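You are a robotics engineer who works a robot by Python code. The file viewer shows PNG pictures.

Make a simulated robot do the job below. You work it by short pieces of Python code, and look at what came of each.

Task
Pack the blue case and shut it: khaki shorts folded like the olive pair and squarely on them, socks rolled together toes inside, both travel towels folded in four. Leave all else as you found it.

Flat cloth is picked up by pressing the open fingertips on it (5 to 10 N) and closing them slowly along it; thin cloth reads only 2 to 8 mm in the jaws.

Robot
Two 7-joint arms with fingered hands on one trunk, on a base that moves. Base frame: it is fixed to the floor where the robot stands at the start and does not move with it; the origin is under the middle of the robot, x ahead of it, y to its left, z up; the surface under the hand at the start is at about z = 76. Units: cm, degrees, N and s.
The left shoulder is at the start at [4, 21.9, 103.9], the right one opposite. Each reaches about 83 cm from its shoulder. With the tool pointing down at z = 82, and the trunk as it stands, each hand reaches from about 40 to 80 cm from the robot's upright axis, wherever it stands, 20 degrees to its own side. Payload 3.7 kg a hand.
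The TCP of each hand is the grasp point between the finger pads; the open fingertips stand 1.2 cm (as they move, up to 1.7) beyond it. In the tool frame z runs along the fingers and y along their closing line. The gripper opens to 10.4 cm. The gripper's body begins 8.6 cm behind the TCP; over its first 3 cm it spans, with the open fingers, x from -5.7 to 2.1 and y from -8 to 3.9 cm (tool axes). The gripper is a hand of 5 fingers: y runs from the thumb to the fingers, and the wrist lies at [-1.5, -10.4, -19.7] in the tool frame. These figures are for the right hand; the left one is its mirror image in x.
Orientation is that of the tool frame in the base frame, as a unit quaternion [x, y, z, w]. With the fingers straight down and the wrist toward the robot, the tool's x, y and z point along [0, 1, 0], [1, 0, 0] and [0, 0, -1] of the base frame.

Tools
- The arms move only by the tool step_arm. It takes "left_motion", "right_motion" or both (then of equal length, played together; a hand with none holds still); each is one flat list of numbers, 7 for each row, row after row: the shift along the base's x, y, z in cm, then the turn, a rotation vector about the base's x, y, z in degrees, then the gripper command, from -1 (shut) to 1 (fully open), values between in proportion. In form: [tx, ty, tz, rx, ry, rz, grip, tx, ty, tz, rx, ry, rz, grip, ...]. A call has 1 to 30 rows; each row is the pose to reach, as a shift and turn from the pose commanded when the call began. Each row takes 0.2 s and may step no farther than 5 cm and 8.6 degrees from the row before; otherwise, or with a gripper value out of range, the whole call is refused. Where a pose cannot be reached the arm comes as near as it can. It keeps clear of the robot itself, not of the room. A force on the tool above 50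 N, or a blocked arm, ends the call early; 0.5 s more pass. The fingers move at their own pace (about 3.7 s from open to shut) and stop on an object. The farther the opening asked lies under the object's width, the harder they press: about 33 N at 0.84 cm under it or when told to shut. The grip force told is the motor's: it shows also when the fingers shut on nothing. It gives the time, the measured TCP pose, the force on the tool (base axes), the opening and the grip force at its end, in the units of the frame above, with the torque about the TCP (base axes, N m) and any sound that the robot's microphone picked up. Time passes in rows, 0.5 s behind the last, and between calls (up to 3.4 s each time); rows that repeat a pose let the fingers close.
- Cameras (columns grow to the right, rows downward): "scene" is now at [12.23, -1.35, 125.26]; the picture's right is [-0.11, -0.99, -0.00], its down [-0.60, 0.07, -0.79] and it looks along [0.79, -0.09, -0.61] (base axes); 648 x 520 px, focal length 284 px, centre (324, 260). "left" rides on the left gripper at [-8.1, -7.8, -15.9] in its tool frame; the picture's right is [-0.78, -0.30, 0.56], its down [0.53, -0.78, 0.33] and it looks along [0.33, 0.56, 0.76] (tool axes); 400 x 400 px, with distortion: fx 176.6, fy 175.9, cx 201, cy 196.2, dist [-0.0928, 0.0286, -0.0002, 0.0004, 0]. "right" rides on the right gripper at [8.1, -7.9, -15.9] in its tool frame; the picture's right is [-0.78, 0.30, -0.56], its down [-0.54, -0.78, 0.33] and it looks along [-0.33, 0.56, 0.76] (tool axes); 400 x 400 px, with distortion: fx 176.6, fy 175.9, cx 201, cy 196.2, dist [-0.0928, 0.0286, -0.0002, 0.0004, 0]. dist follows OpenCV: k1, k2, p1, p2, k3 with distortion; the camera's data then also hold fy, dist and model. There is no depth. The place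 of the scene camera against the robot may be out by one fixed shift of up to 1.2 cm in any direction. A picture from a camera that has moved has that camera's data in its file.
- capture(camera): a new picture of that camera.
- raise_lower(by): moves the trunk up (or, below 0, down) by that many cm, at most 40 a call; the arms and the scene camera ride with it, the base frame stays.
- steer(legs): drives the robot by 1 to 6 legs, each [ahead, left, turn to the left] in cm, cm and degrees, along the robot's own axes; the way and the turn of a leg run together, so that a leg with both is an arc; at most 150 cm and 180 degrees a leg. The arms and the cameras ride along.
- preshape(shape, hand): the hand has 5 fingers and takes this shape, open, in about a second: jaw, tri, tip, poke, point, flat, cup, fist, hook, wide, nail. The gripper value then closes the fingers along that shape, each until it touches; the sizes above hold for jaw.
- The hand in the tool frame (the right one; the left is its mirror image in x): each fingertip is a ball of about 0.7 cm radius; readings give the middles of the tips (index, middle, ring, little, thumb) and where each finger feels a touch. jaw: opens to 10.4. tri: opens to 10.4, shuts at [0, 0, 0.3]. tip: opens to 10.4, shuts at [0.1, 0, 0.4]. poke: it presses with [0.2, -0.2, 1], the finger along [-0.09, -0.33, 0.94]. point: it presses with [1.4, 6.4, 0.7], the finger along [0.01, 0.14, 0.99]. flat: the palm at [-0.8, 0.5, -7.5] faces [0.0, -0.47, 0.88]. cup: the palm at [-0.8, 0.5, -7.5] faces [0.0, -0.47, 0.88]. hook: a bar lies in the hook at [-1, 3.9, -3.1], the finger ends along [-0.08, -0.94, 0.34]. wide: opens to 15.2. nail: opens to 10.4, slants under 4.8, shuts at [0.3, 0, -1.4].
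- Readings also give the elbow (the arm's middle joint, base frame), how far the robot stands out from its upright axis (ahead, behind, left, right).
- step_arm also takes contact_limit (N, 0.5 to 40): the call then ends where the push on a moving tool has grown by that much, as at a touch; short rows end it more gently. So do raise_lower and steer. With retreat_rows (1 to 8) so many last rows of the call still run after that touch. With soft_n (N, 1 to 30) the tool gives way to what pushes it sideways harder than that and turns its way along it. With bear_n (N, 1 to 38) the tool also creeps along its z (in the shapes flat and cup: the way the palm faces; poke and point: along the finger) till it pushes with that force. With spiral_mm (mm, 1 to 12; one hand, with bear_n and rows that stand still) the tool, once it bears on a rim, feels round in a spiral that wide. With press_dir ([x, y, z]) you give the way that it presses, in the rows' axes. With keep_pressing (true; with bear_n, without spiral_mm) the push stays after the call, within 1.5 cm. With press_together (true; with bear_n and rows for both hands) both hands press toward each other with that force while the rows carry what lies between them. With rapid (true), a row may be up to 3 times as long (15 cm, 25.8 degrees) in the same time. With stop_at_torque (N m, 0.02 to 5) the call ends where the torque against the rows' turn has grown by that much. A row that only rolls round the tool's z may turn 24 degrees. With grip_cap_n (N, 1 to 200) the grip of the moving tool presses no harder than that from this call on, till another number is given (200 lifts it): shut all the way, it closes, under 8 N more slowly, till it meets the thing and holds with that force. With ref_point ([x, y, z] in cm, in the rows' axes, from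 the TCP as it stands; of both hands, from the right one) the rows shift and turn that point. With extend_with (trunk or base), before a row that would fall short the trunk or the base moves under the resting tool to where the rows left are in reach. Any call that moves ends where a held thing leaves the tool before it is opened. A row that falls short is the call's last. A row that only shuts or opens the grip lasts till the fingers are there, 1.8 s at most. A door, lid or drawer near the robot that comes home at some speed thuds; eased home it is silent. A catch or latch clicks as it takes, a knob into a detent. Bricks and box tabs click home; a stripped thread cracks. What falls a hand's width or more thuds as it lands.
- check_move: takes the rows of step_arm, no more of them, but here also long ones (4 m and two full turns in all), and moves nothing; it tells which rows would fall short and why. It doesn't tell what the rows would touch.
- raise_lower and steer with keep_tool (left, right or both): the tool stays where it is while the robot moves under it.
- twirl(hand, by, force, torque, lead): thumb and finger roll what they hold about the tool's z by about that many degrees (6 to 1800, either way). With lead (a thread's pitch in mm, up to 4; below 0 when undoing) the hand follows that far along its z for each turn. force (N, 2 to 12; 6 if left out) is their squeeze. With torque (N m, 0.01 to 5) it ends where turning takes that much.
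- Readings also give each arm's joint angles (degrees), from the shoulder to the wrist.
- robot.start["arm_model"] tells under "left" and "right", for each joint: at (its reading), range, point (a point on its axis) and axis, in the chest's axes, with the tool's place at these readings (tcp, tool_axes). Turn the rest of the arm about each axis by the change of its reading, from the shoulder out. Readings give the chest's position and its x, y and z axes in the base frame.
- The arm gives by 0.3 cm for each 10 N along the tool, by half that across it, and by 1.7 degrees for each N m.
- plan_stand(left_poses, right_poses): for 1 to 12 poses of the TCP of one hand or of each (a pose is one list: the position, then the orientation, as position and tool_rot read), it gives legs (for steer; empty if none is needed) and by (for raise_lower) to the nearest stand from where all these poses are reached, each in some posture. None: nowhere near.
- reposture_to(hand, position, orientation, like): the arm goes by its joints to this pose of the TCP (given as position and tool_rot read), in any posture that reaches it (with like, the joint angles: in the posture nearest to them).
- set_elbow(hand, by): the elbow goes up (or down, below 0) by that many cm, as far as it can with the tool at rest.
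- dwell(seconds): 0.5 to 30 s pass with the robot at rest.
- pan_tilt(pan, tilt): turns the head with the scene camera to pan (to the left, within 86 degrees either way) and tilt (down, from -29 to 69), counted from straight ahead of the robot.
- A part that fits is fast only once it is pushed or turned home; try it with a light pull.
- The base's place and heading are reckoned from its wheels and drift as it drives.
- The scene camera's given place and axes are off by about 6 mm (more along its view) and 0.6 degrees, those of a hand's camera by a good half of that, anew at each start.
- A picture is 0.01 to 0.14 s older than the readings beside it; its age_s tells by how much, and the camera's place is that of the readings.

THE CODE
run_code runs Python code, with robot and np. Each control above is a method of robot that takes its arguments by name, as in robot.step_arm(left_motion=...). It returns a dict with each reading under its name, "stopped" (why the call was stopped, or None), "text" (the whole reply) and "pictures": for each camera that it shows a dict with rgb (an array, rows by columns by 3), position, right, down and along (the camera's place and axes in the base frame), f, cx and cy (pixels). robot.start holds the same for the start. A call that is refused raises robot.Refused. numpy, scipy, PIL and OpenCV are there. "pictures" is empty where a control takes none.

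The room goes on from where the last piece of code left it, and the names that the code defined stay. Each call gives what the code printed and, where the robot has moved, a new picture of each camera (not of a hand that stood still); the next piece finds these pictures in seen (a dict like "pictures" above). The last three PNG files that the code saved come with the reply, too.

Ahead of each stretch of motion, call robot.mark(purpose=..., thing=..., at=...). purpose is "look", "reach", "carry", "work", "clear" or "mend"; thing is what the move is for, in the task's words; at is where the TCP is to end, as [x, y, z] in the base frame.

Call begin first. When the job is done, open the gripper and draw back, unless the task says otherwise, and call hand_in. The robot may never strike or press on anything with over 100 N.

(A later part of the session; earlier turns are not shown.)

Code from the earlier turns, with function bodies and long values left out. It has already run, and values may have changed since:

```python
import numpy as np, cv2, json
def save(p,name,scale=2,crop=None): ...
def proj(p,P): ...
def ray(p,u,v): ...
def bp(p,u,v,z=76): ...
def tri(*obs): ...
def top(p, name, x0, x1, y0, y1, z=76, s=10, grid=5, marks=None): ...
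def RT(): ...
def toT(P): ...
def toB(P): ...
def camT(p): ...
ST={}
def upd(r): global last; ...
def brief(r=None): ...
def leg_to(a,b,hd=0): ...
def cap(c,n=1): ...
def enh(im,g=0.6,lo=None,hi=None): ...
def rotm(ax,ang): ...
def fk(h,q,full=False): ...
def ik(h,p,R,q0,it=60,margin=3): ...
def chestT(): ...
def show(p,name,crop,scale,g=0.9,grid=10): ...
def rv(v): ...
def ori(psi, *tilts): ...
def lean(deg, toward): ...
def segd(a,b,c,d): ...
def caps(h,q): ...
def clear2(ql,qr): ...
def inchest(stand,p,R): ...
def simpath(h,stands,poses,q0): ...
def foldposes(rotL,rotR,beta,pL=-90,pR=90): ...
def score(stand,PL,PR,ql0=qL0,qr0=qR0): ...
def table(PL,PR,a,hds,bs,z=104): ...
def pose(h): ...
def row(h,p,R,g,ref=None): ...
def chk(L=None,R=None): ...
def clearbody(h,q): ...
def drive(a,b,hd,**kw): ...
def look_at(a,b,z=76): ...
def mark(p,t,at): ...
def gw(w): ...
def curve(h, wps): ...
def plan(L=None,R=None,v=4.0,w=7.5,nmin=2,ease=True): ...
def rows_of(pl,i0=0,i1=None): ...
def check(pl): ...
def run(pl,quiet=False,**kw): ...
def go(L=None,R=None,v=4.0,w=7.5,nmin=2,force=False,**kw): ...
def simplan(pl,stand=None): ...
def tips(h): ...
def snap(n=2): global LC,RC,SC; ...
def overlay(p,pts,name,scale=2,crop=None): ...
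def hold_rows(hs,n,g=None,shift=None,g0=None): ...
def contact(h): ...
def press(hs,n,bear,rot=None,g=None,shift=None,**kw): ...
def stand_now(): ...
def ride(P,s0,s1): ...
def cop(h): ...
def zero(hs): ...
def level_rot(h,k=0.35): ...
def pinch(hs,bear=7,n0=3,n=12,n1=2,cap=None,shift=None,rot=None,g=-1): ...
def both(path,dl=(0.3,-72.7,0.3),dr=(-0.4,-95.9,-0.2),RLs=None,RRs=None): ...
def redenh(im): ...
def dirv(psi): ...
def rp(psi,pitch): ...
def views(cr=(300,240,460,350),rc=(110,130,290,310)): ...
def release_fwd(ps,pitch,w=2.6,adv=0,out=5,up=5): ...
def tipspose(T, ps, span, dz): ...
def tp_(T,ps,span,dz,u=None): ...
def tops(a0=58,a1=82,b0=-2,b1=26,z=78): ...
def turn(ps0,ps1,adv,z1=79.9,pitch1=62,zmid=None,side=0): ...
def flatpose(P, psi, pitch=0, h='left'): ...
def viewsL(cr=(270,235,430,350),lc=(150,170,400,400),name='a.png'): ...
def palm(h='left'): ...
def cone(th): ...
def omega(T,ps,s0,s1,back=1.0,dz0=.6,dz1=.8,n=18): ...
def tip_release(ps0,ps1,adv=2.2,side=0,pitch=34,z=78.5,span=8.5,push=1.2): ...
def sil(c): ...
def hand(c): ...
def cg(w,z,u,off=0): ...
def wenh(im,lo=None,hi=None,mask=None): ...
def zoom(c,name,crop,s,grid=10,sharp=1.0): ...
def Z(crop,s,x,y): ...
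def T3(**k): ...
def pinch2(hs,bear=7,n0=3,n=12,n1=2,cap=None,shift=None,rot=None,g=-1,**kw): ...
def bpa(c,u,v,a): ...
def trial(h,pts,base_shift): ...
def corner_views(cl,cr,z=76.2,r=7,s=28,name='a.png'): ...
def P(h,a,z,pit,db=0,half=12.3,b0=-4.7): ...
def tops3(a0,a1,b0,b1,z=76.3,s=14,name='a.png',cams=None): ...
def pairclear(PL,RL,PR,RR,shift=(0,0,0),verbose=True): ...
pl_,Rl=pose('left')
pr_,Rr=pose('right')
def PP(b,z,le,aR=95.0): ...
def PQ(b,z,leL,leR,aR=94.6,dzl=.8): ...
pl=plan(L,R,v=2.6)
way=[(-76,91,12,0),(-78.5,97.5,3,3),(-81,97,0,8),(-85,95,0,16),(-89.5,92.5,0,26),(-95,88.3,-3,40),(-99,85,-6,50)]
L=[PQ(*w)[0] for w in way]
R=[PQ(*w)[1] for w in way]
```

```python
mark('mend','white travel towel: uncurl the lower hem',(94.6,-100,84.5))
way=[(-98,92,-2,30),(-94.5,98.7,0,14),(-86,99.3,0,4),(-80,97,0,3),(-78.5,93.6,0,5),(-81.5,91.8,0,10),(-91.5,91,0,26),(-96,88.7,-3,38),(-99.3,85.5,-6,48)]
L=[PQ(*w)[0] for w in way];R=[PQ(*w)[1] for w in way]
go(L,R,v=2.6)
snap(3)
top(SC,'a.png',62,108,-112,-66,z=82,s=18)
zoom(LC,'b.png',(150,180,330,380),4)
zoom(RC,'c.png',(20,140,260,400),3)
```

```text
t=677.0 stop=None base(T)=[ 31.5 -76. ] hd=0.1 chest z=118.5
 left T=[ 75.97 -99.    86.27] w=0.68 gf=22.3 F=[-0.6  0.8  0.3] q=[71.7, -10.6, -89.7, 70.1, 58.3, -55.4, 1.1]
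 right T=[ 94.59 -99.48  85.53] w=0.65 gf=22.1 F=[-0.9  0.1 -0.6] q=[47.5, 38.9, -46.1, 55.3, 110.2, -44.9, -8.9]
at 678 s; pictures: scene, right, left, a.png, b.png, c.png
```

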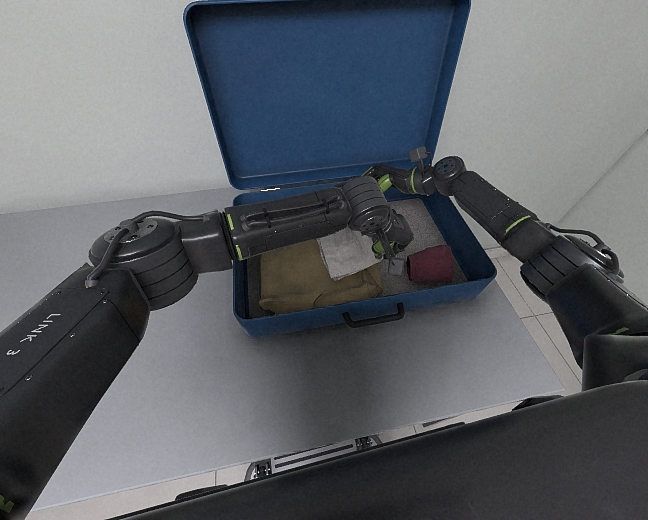

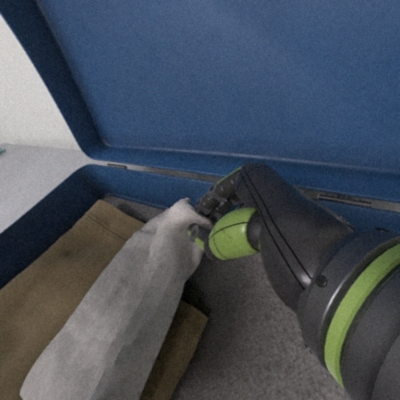

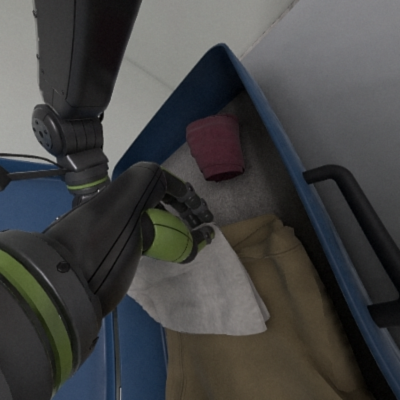

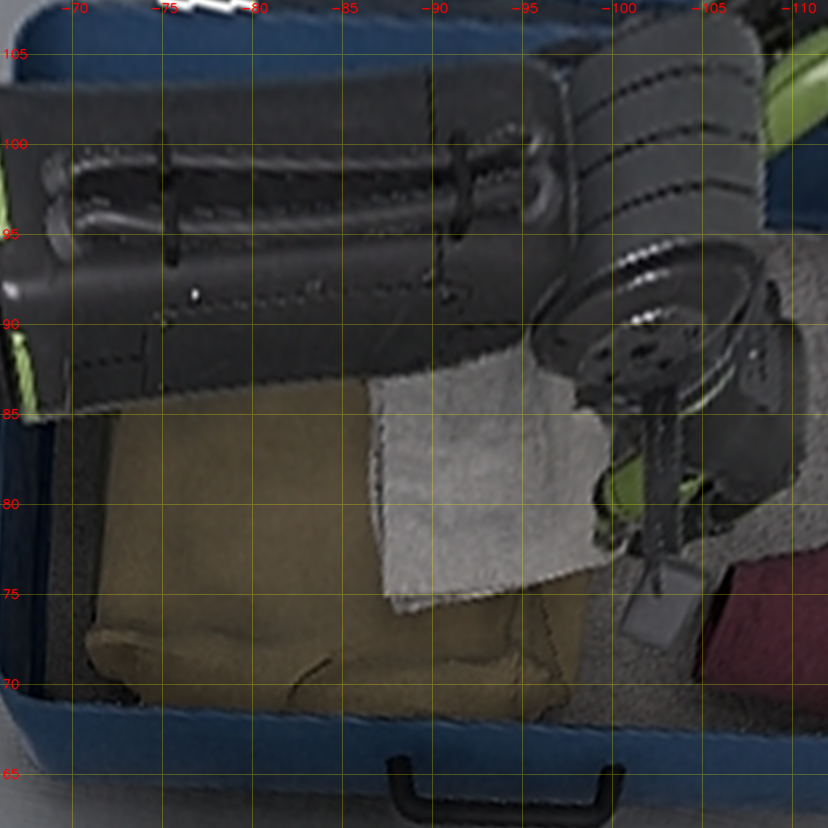

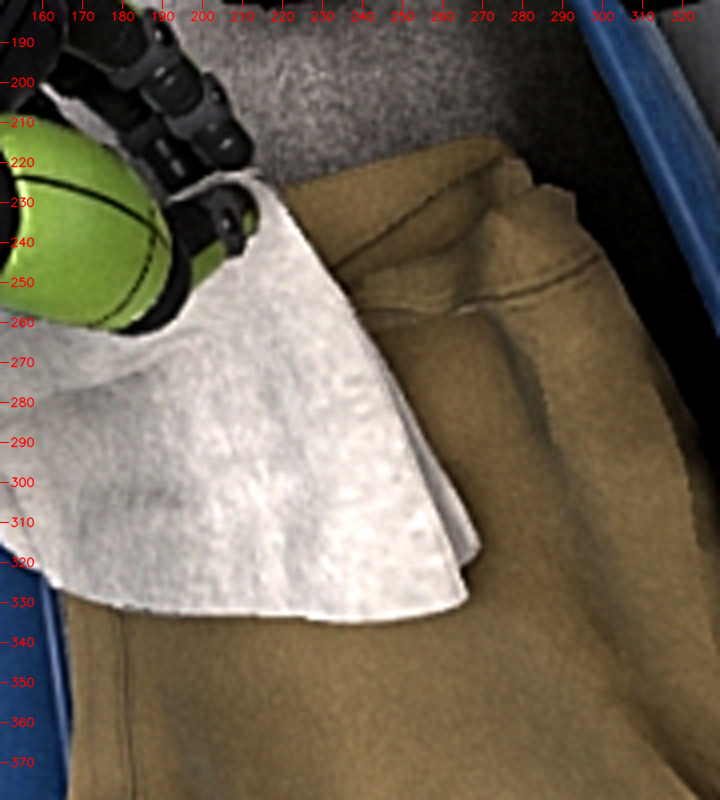

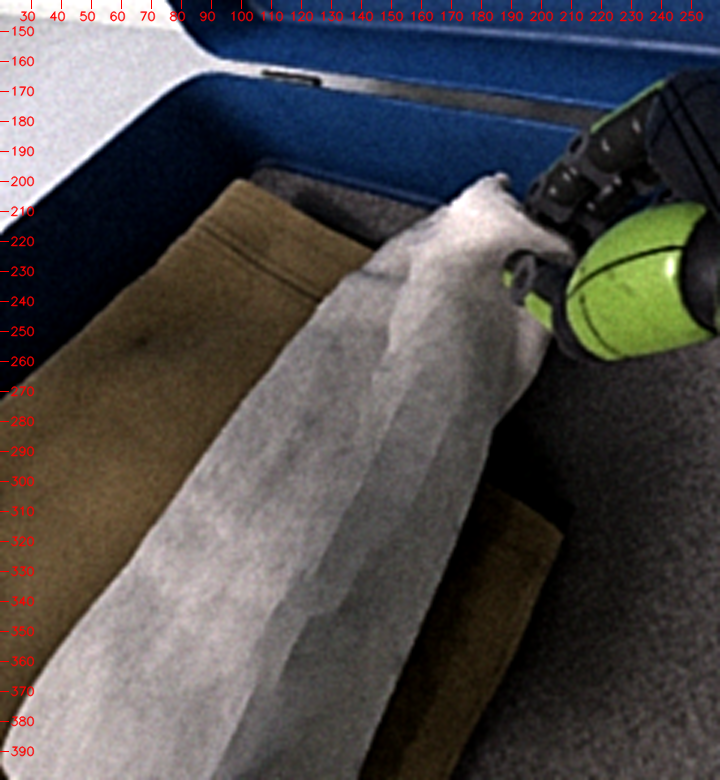

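```python
l,r=PQ(-100.4,82.3,-8,52,dzl=.6)
go([l],[r],v=1.5)
mark('clear','white travel towel',(92,-106,98))
g=gw(3.0)
pl2,Rl2=pose('left');pr2,Rr2=pose('right')
L=[(pl2,None,-0.7,.2),(pl2+[0,-.3,.4],None,g,.42),(pl2+[0,-.5,5],None,g,.6),((75,-92,97),ori(-50,lean(5,180)),g,.85),((74,-75,101),ori(-25),g,1.1)]
R=[(pr2,None,-0.7,.2),(pr2+[0,-.5,.2],None,g,.42),(pr2+[-.3,-4,3],None,g,.6),((89,-107,95),ori(5,lean(25,-90)),g,.85),((80,-108,101),ori(10),g,1.1)]
pl=plan(L,R,nmin=14);print(check(pl));simplan(pl)
run(pl)
snap(3)
top(SC,'a.png',62,108,-124,-62,z=82,s=16)
```

```text
t=678.7 stop=None base(T)=[ 31.5 -76. ] hd=0.1 chest z=118.5
 left T=[  76.05 -100.09   82.88] w=0.68 gf=22.3 F=[-0.5  0.5  0.5] q=[68.7, -15.2, -91.8, 62.0, 57.3, -53.6, -1.6]
 right T=[  94.65 -100.59   82.3 ] w=0.65 gf=22.1 F=[-1.2  0.4 -0.3] q=[46.4, 33.4, -40.5, 41.9, 115.8, -50.3, -21.6]
(18, 'every row is in reach')
clear [6, 6, 6, 6, 6, 6, 7, 8, 8, 8, 9, 10, 11, 12, 15, 16, 17, 17]
[ 77.  28. -72. 123.  53. -90.  62.] [ 66.  72. -58. 114.  69. -69.  31.]
t=685.1 stop=None base(T)=[ 31.5 -76. ] hd=0.1 chest z=118.4
 left T=[ 73.91 -74.89 100.92] w=2.93 gf=0.0 F=[-0.5  0.5  0.4] q=[80.7, 29.7, -75.4, 123.2, 54.4, -86.9, 64.8]
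 right T=[  79.9  -107.88  101.04] w=3.04 gf=0.1 F=[-0.2  0.2 -0.3] q=[66.5, 72.3, -57.5, 114.6, 68.6, -70.0, 31.7]
at 685 s; pictures: scene, right, left, a.png
```

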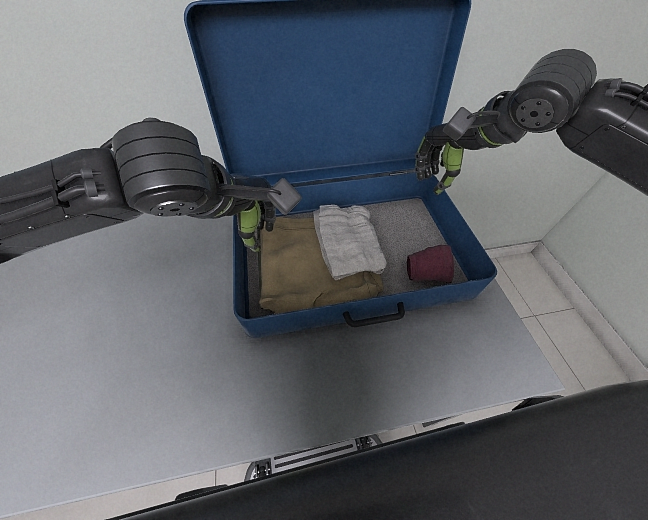

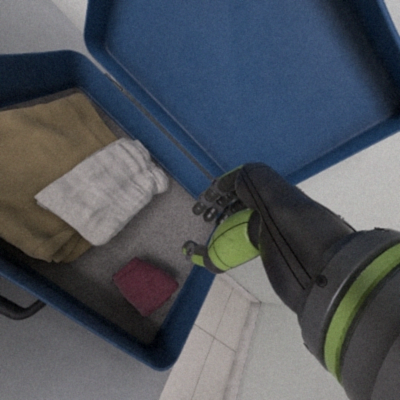

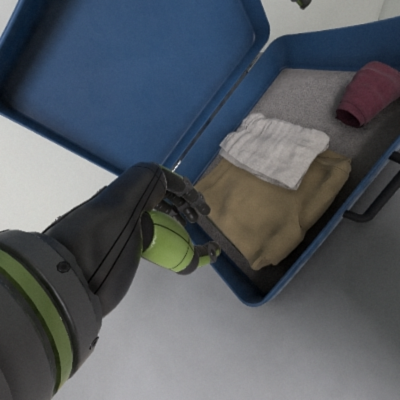

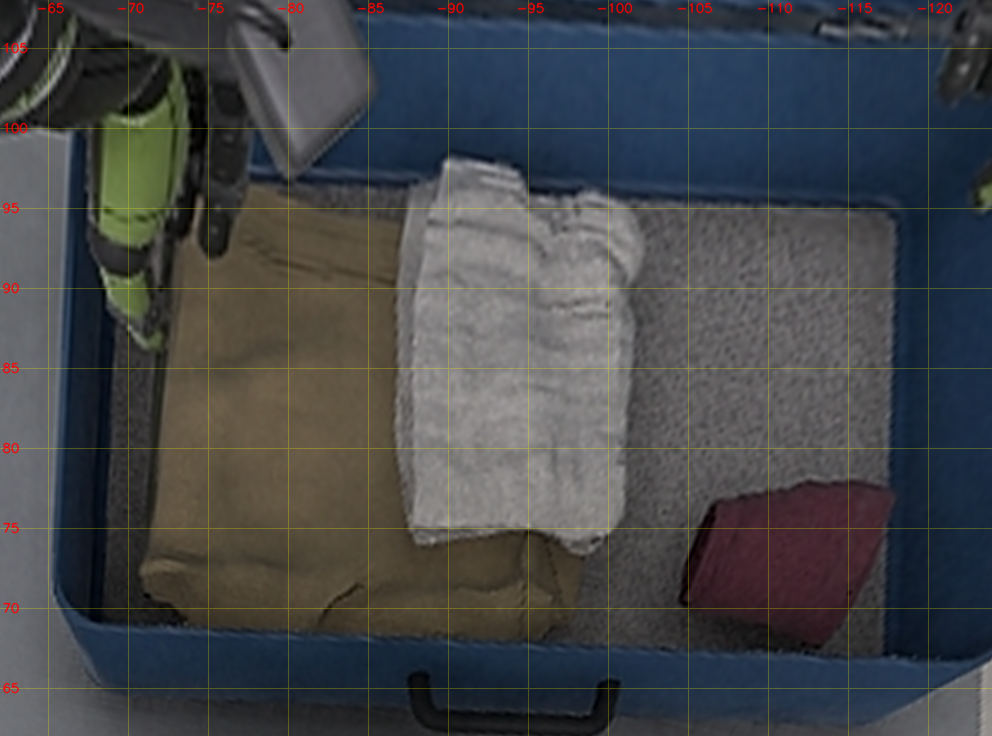

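```python
snap(5)
zoom(RC,'a.png',(25,120,185,260),6)
zoom(LC,'b.png',(205,95,345,205),7)
zoom(SC,'c.png',(300,190,400,290),9)
```

```text
at 685 s; pictures: a.png, b.png, c.png
```

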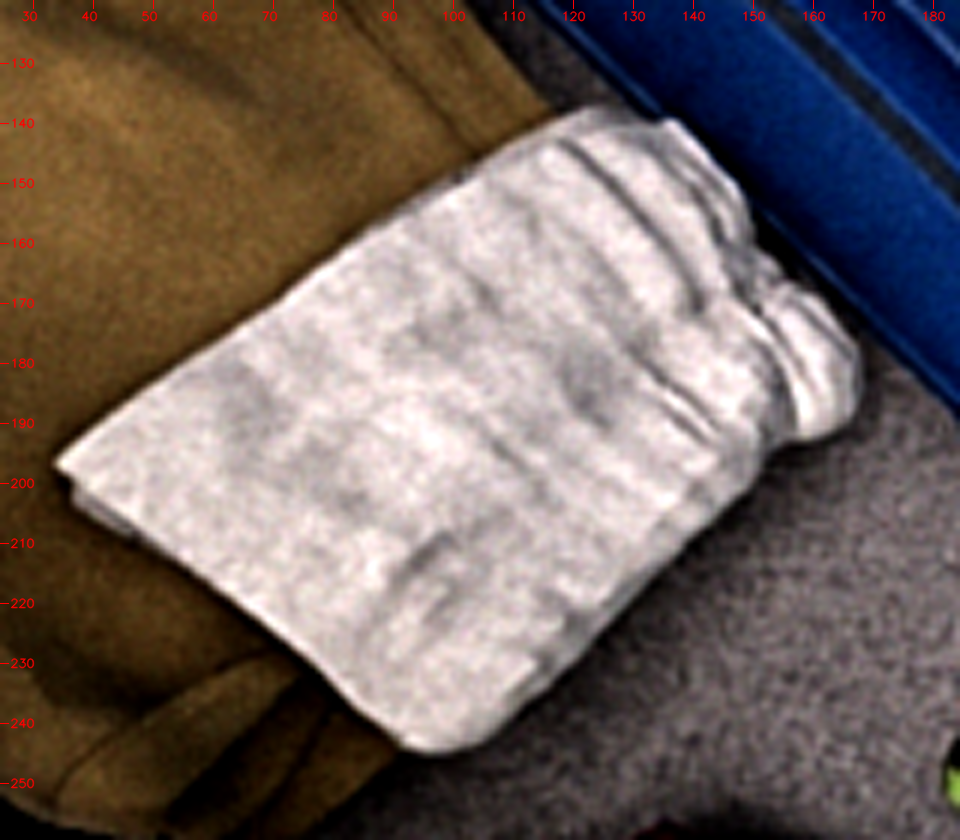

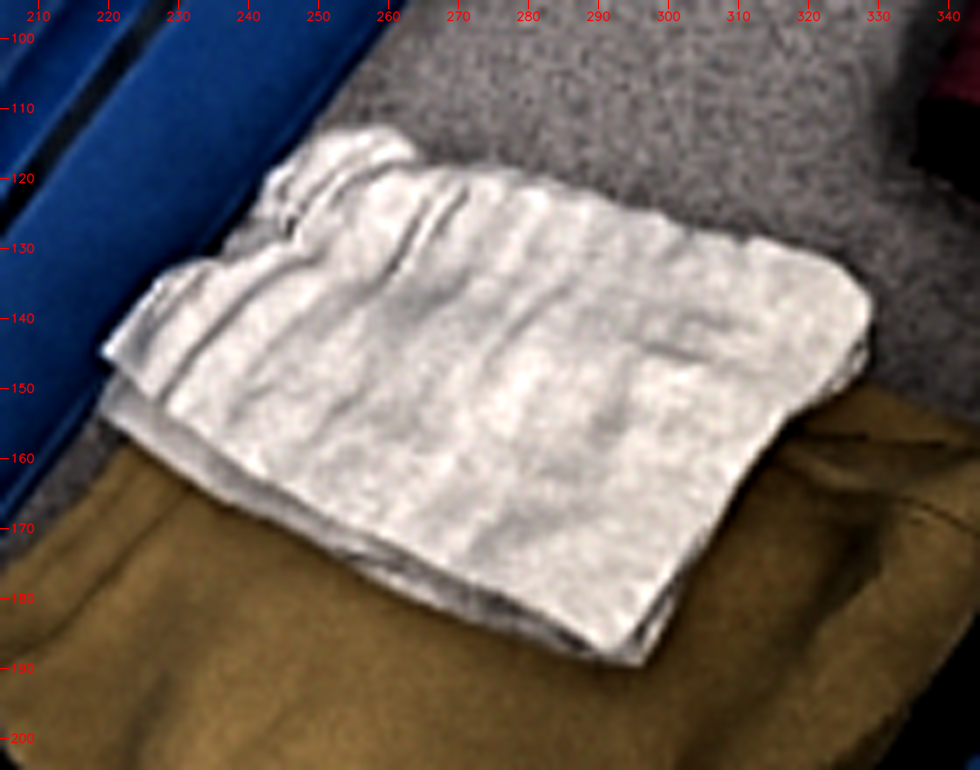

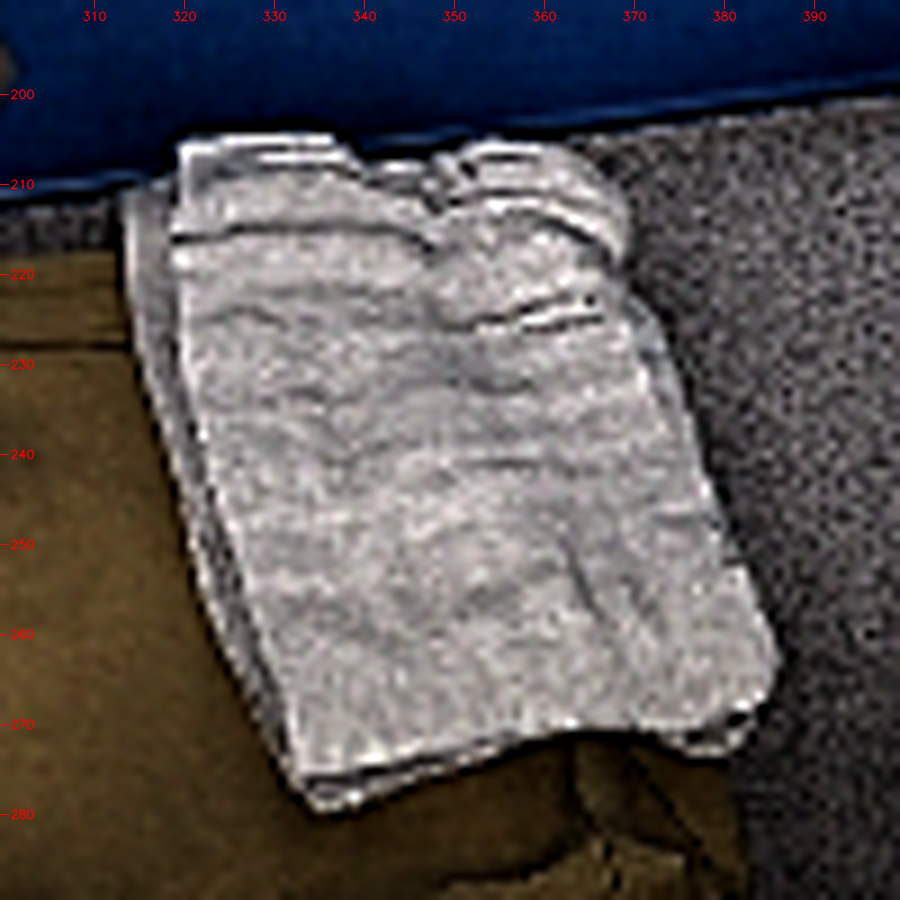

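```python
mark('reach','teal travel towel',(77,28,101))
drive(34,22,4)
look_at(103,36)
snap(5)
uv=proj(SC,np.array([103,38,77.]));print(uv)
u,v=uv.astype(int)
zoom(SC,'a.png',(u-70,v-50,u+70,v+50),8)
```

```text
t=690.6 stop=None base(T)=[35.2 19.4] hd=2.8 chest z=118.4
 left T=[ 77.55  22.73 100.98] w=2.93 gf=0.1 F=[-0.8  0.6  0.1] q=[80.8, 29.6, -75.4, 123.1, 54.6, -87.0, 64.7]
 right T=[ 85.2   -9.86 101.04] w=3.04 gf=0.0 F=[-0.2  0.  -0.3] q=[66.5, 72.2, -57.5, 114.6, 68.6, -70.0, 31.7]
[323.9992471  256.61571554]
at 692 s; pictures: scene, right, left, a.png
```

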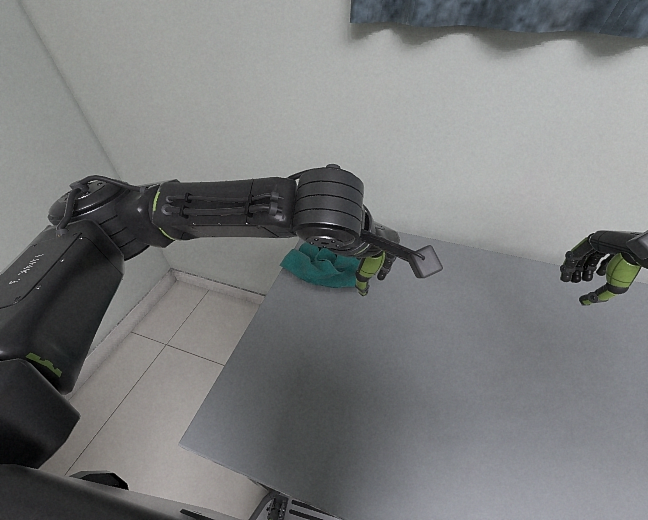

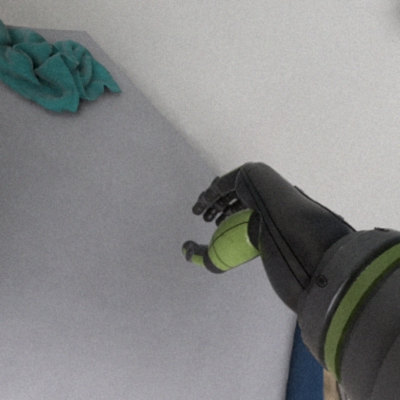

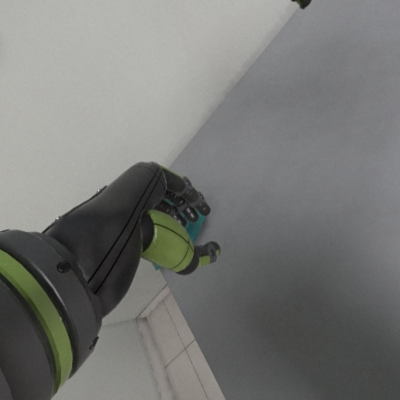

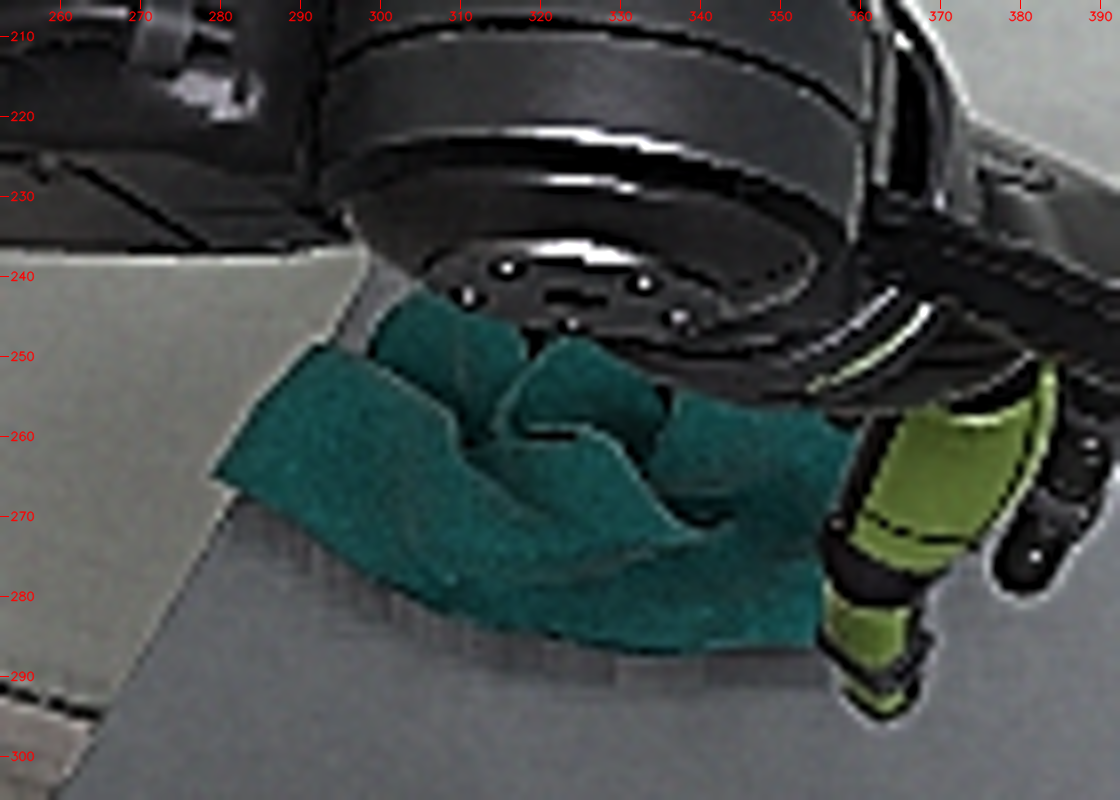

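```python
zoom(RC,'b.png',(0,15,135,125),7)
print(bp(SC,279.5,265,76.5),bp(SC,330,287,76.3),bp(SC,355,286,76.3))
mark('reach','teal travel towel, near-left corner',(92,47,86))
go([((90,47,88),ori(10),gw(3.2))],None)
snap(5)
zoom(SC,'a.png',(u-70,v-50,u+70,v+50),8)
top(LC,'c.png',85,120,18,56,z=77,s=22)
```

```text
[96.63297696 49.73862462 76.5       ] [92.99927129 33.43337297 76.3       ] [95.21238713 26.91114293 76.3       ]
t=694.7 stop=None base(T)=[35.2 19.4] hd=2.8 chest z=118.4
 left T=[90.02 46.86 87.96] w=3.04 gf=0.1 F=[-0.6  0.6  0.1] q=[65.7, 50.7, -76.6, 99.4, 41.7, -66.6, 62.3]
 right T=[ 85.2   -9.85 101.05] w=3.04 gf=0.1 F=[-0.3 -0.1 -0.3] q=[66.5, 72.3, -57.5, 114.6, 68.7, -70.0, 31.6]
at 695 s; pictures: scene, left, b.png, a.png, c.png
```

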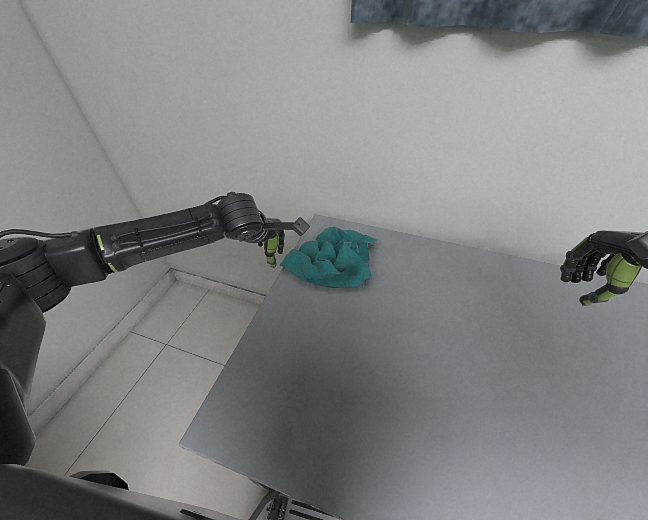

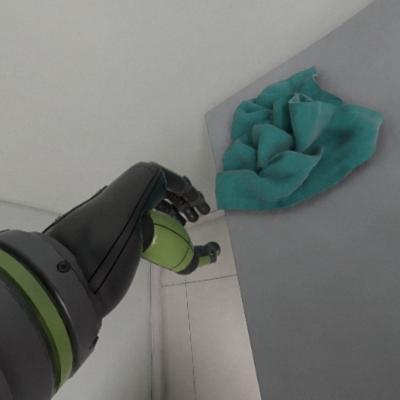

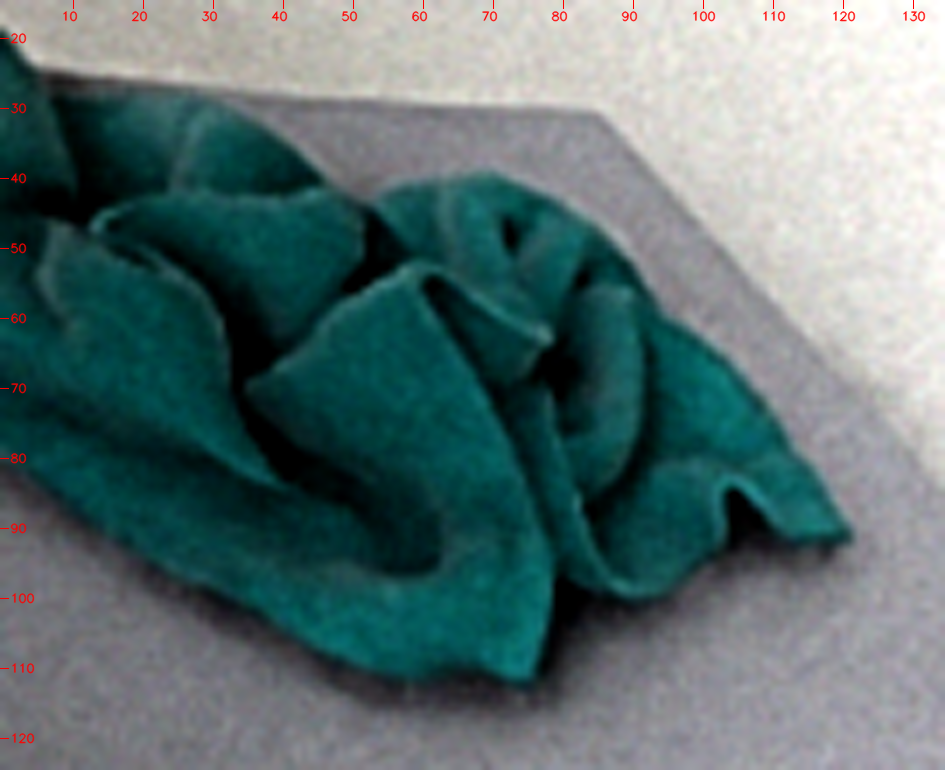

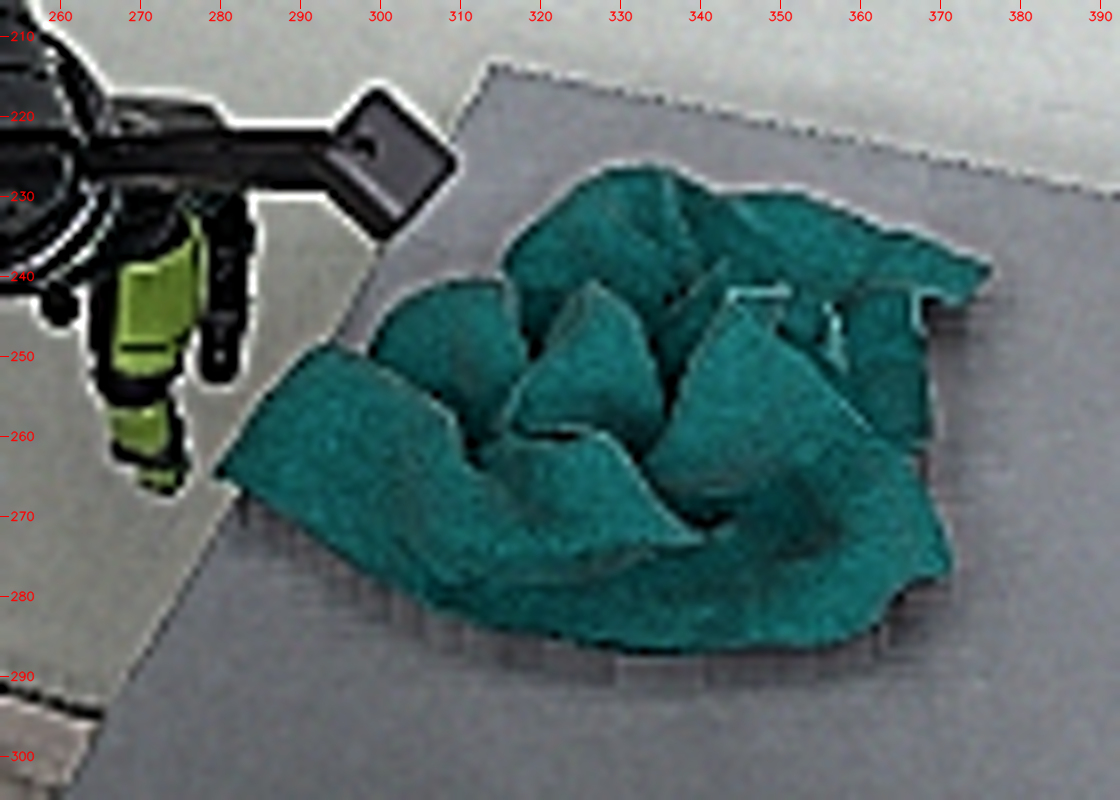

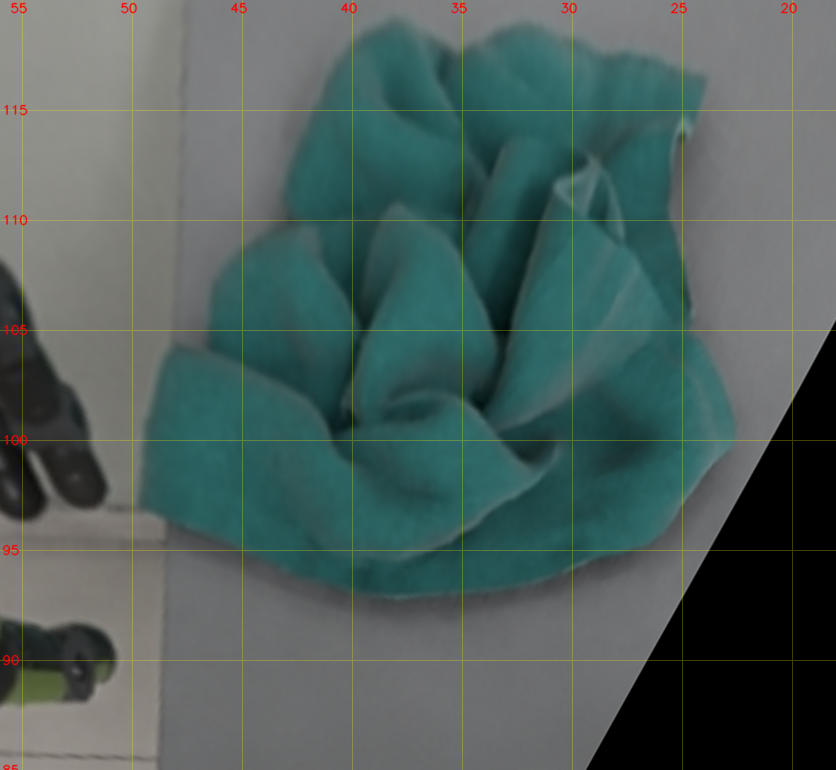

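```python
print(ST['text'][-900:])
zoom(SC,'a.png',(160,400,400,520),4,grid=20)
zoom(LC,'b.png',(205,55,395,225),5.5)
print('A',tri((SC,279.5,265),(LC,217,209)))
print('Afold',tri((SC,293,248.5),(LC,217,173)))
print('B',tri((SC,371.5,277),(LC,383,115),(RC,75.5,112)))
```

```text
Traceback (most recent call last):
  File "code193", line 1, in <module>
    print(ST['text'][-900:])
          ~~^^^^^^^^
KeyError: 'text'
at 695 s; pictures: none, as the robot has not moved
```

```python
print({k:v for k,v in ST.items() if 'stand' in k or 'out' in k})
zoom(SC,'a.png',(160,400,400,520),4,grid=20)
zoom(LC,'b.png',(205,55,395,225),5.5)
print('A',tri((SC,279.5,265),(LC,217,209)))
print('Afold',tri((SC,293,248.5),(LC,217,173)))
print('B',tri((SC,371.5,277),(LC,383,115),(RC,75.5,112)))
```

```text
{'stands out': [62.0, 33.0, 52.0, 59.0], "left joints allow a turn about the tool's z of": [130.0, -140.0], "right joints allow a turn about the tool's z of": [150.0, -180.0], 'left hand out of reach, approached as far as the arm can': 'row 13 (row 13: the arm is stretched; short by 0.0 cm and 0.0 degrees)'}
A (array([98.11467946, 50.70093339, 74.6546888 ]), [[-0.2, -0.1], [0.3, -0.1]])
Afold (array([107.34674804,  49.6943967 ,  73.07605208]), [[0.4, 0.1], [-0.5, 0.3]])
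B (array([99.55635103, 22.88807709, 76.97914554]), [[1.2, -1.2], [-0.2, 4.8], [0.3, -0.8]])
at 695 s; pictures: a.png, b.png
```

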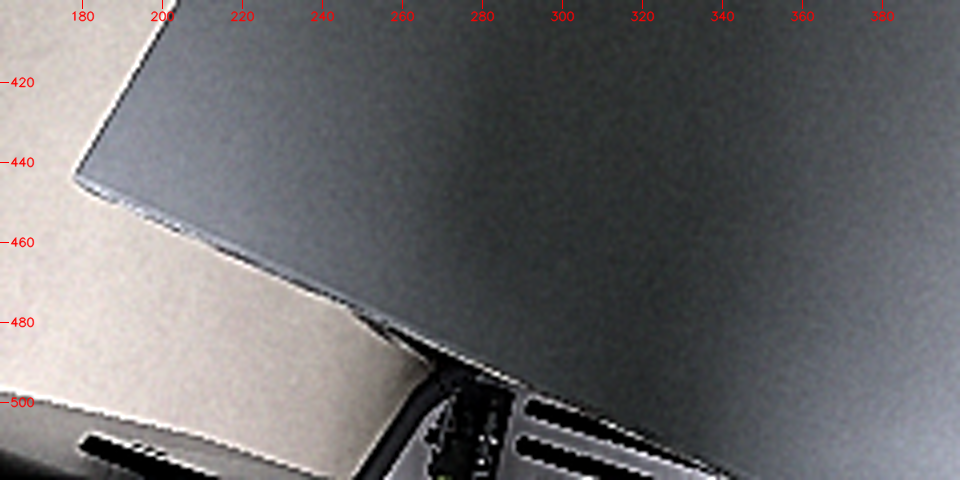

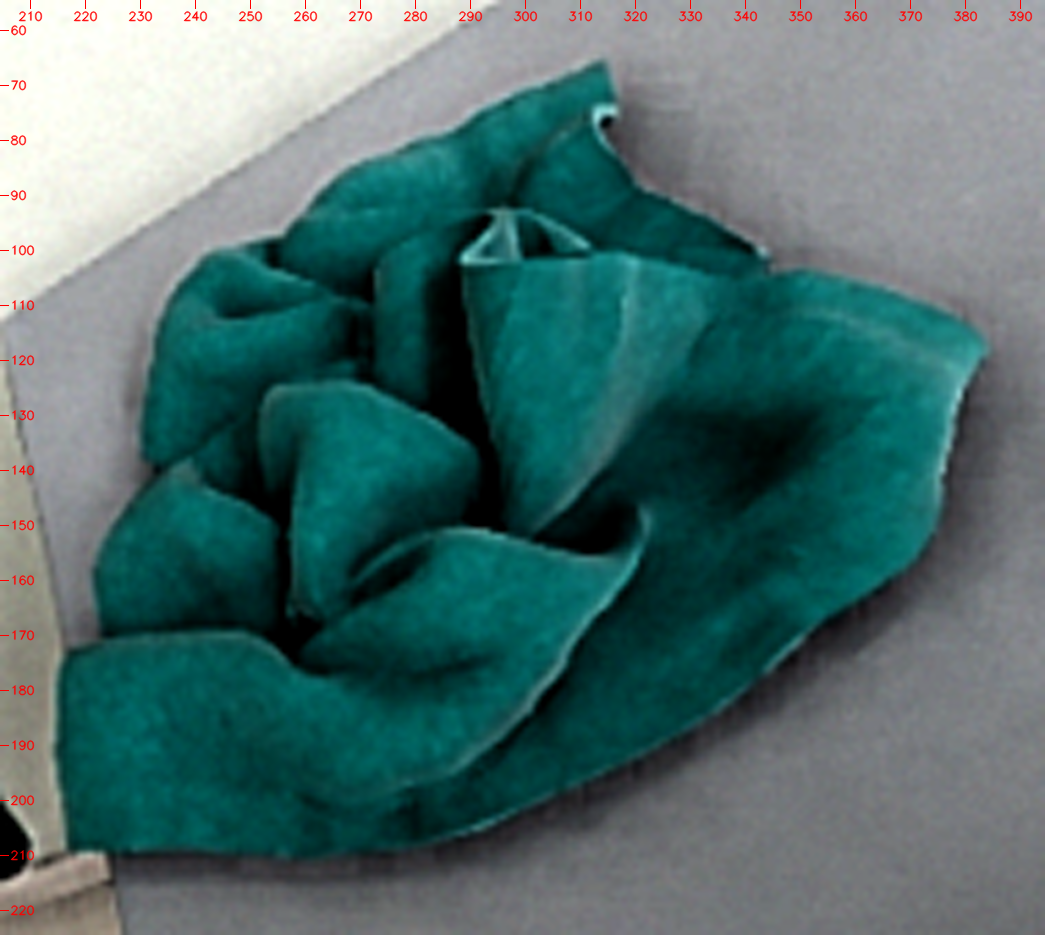

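```python
print('leg',bp(SC,268,490,0),bp(SC,268,490,12),bp(SC,248,477,12),bp(SC,248,477,25),'base edge',bp(SC,262,500,12),bp(SC,250,518,12),'table corner',bp(SC,178.5,444,75.8))
print('Afold',tri((SC,293,248.5),(LC,217,173),(RC,-2,16)))
for dz in (0,-6,-10,-14):
  for ps in (30,45):
    print(dz,ps,*pairclear((99.4,46.1,77.8),ori(-20),(100.3,26.4,77),ori(ps),shift=(0,0,dz)))
```

```text
leg [50.26063897 45.1571414   0.        ] [49.94016933 43.13698323 12.        ] [51.31406461 51.41641886 12.        ] [50.82537392 48.37510804 25.        ] base edge [46.93159302 44.02748057 12.        ] [41.67754086 45.93016587 12.        ] table corner [49.83924168 51.24291689 75.8       ]
Afold (array([104.414334  ,  48.3245373 ,  76.33649193]), [[0.5, -0.2], [0.2, 1.7], [0.9, -0.7]])
0 30 [(5.7, 4, 4), (12.5, 4, 2), (12.8, 2, 4)] 0.0 0.0 [ 65.  32. -82.  52.  78. -36.  -3.] [ 63.  -6. -73.  29.  53. -39.  11.]
0 45 [(8.7, 4, 4), (13.6, 2, 2), (13.6, 4, 2)] 0.0 0.0 [ 65.  32. -82.  52.  78. -36.  -3.] [ 66. -11. -67.  13.  75. -38. -29.]
-6 30 [(5.7, 4, 4), (12.5, 4, 2), (12.8, 2, 4)] 0.0 0.0 [ 69.  36. -80.  61.  75. -43.   2.] [ 67.   0. -72.  43.  51. -49.  19.]
-6 45 [(8.7, 4, 4), (13.6, 2, 2), (13.6, 4, 2)] 0.0 0.0 [ 69.  36. -80.  61.  75. -43.   2.] [ 68.  -1. -70.  36.  67. -47. -10.]
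-10 30 [(5.8, 4, 4), (12.5, 4, 2), (12.8, 2, 4)] 0.0 0.0 [ 72.  38. -78.  65.  74. -48.   4.] [ 70.   2. -71.  49.  51. -54.  20.]
-10 45 [(8.7, 4, 4), (13.6, 2, 2), (13.6, 4, 2)] 0.0 0.0 [ 72.  38. -78.  65.  74. -48.   4.] [ 70.   2. -69.  43.  66. -51.  -5.]
-14 30 [(5.8, 4, 4), (12.5, 4, 2), (12.8, 2, 4)] 0.0 0.0 [ 75.  39. -76.  67.  75. -53.   5.] [ 73.   3. -70.  52.  52. -59.  21.]
-14 45 [(8.7, 4, 4), (13.6, 2, 2), (13.6, 4, 2)] 0.0 0.0 [ 75.  39. -76.  67.  75. -53.   5.] [ 73.   3. -68.  47.  66. -56.  -3.]
at 695 s; pictures: none, as the robot has not moved
```

```python
upd(robot.raise_lower(by=-7,keep_tool='left'));brief()
g=gw(2.6)
mark('reach','teal travel towel, both near corners',(99.3,46,78))
L=[((96,46.5,85),ori(-12),g),((99.0,46.0,81),ori(-20),g)]
R=[((93,12,89),ori(30),g),((99.6,25.6,81),ori(42),g)]
pl=plan(L,R);print(check(pl));simplan(pl)
go(L,R)
snap(4)
corner_views((99.5,46),(100,26),z=76.4,s=34)
```

```text
t=696.4 stop=None base(T)=[35.2 19.4] hd=2.8 chest z=111.4
 left T=[90.05 46.82 88.07] w=3.04 gf=0.1 F=[-0.3  0.4  0.4] q=[73.9, 52.0, -75.0, 102.4, 49.4, -73.6, 59.4]
 right T=[85.21 -9.82 94.03] w=3.04 gf=0.0 F=[-0.3  0.2 -0.2] q=[66.5, 72.2, -57.6, 114.5, 68.6, -69.9, 31.7]
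(12, 'every row is in reach')
clear [31, 31, 29, 26, 23, 21, 18, 16, 14, 11, 9, 8]
[ 71.  38. -76.  66.  72. -49.   5.] [ 70.   5. -70.  50.  62. -54.   3.]
t=699.9 stop=None base(T)=[35.2 19.4] hd=2.8 chest z=111.3
 left T=[98.95 46.14 80.83] w=2.62 gf=0.0 F=[-0.5  0.3  0.5] q=[69.8, 39.0, -73.9, 67.5, 71.2, -49.7, 5.1]
 right T=[99.62 25.44 80.93] w=2.58 gf=0.1 F=[-0.3  0.1 -0.2] q=[69.4, 5.7, -68.5, 52.0, 60.1, -54.5, 3.7]
at 700 s; pictures: scene, right, left, a.png
```

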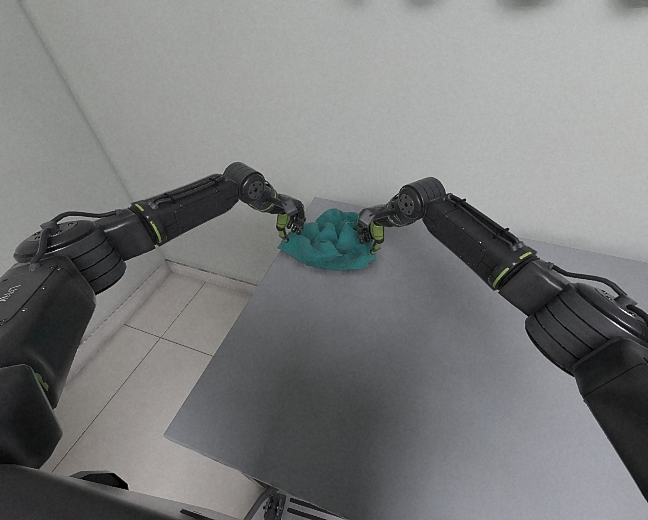

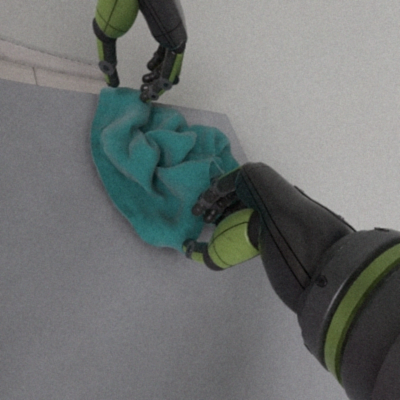

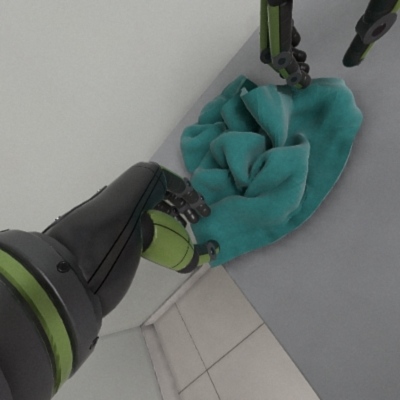

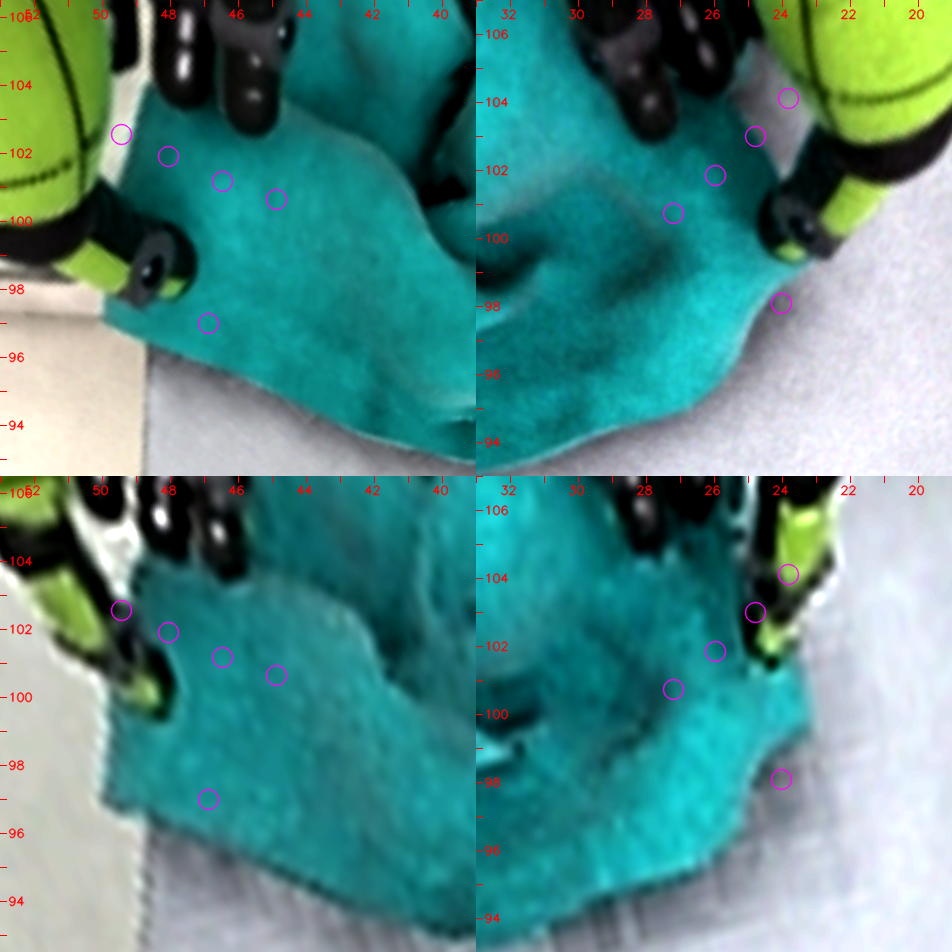

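```python
go([((99.2,46.3,79.8),None,None),((99.2,46.3,78.3),None,None)],[((100.7,26.5,79.8),None,None),((100.8,26.6,77.7),None,None)],v=1.5)
snap(4)
corner_views((99.5,46),(100,26),z=76.4,s=34)
zoom(RC,'b.png',(130,160,260,280),6)
```

```text
t=701.0 stop=None base(T)=[35.2 19.4] hd=2.8 chest z=111.3
 left T=[99.29 46.29 78.54] w=2.62 gf=0.1 F=[-1.   0.4  3.2] q=[68.8, 37.7, -76.1, 64.1, 72.5, -46.0, 3.4]
 right T=[100.85  26.6   77.82] w=2.58 gf=0.0 F=[-0.4 -0.2  0.4] q=[68.5, -0.6, -67.7, 39.0, 61.7, -49.4, -3.7]
at 701 s; pictures: scene, right, left, a.png, b.png
```

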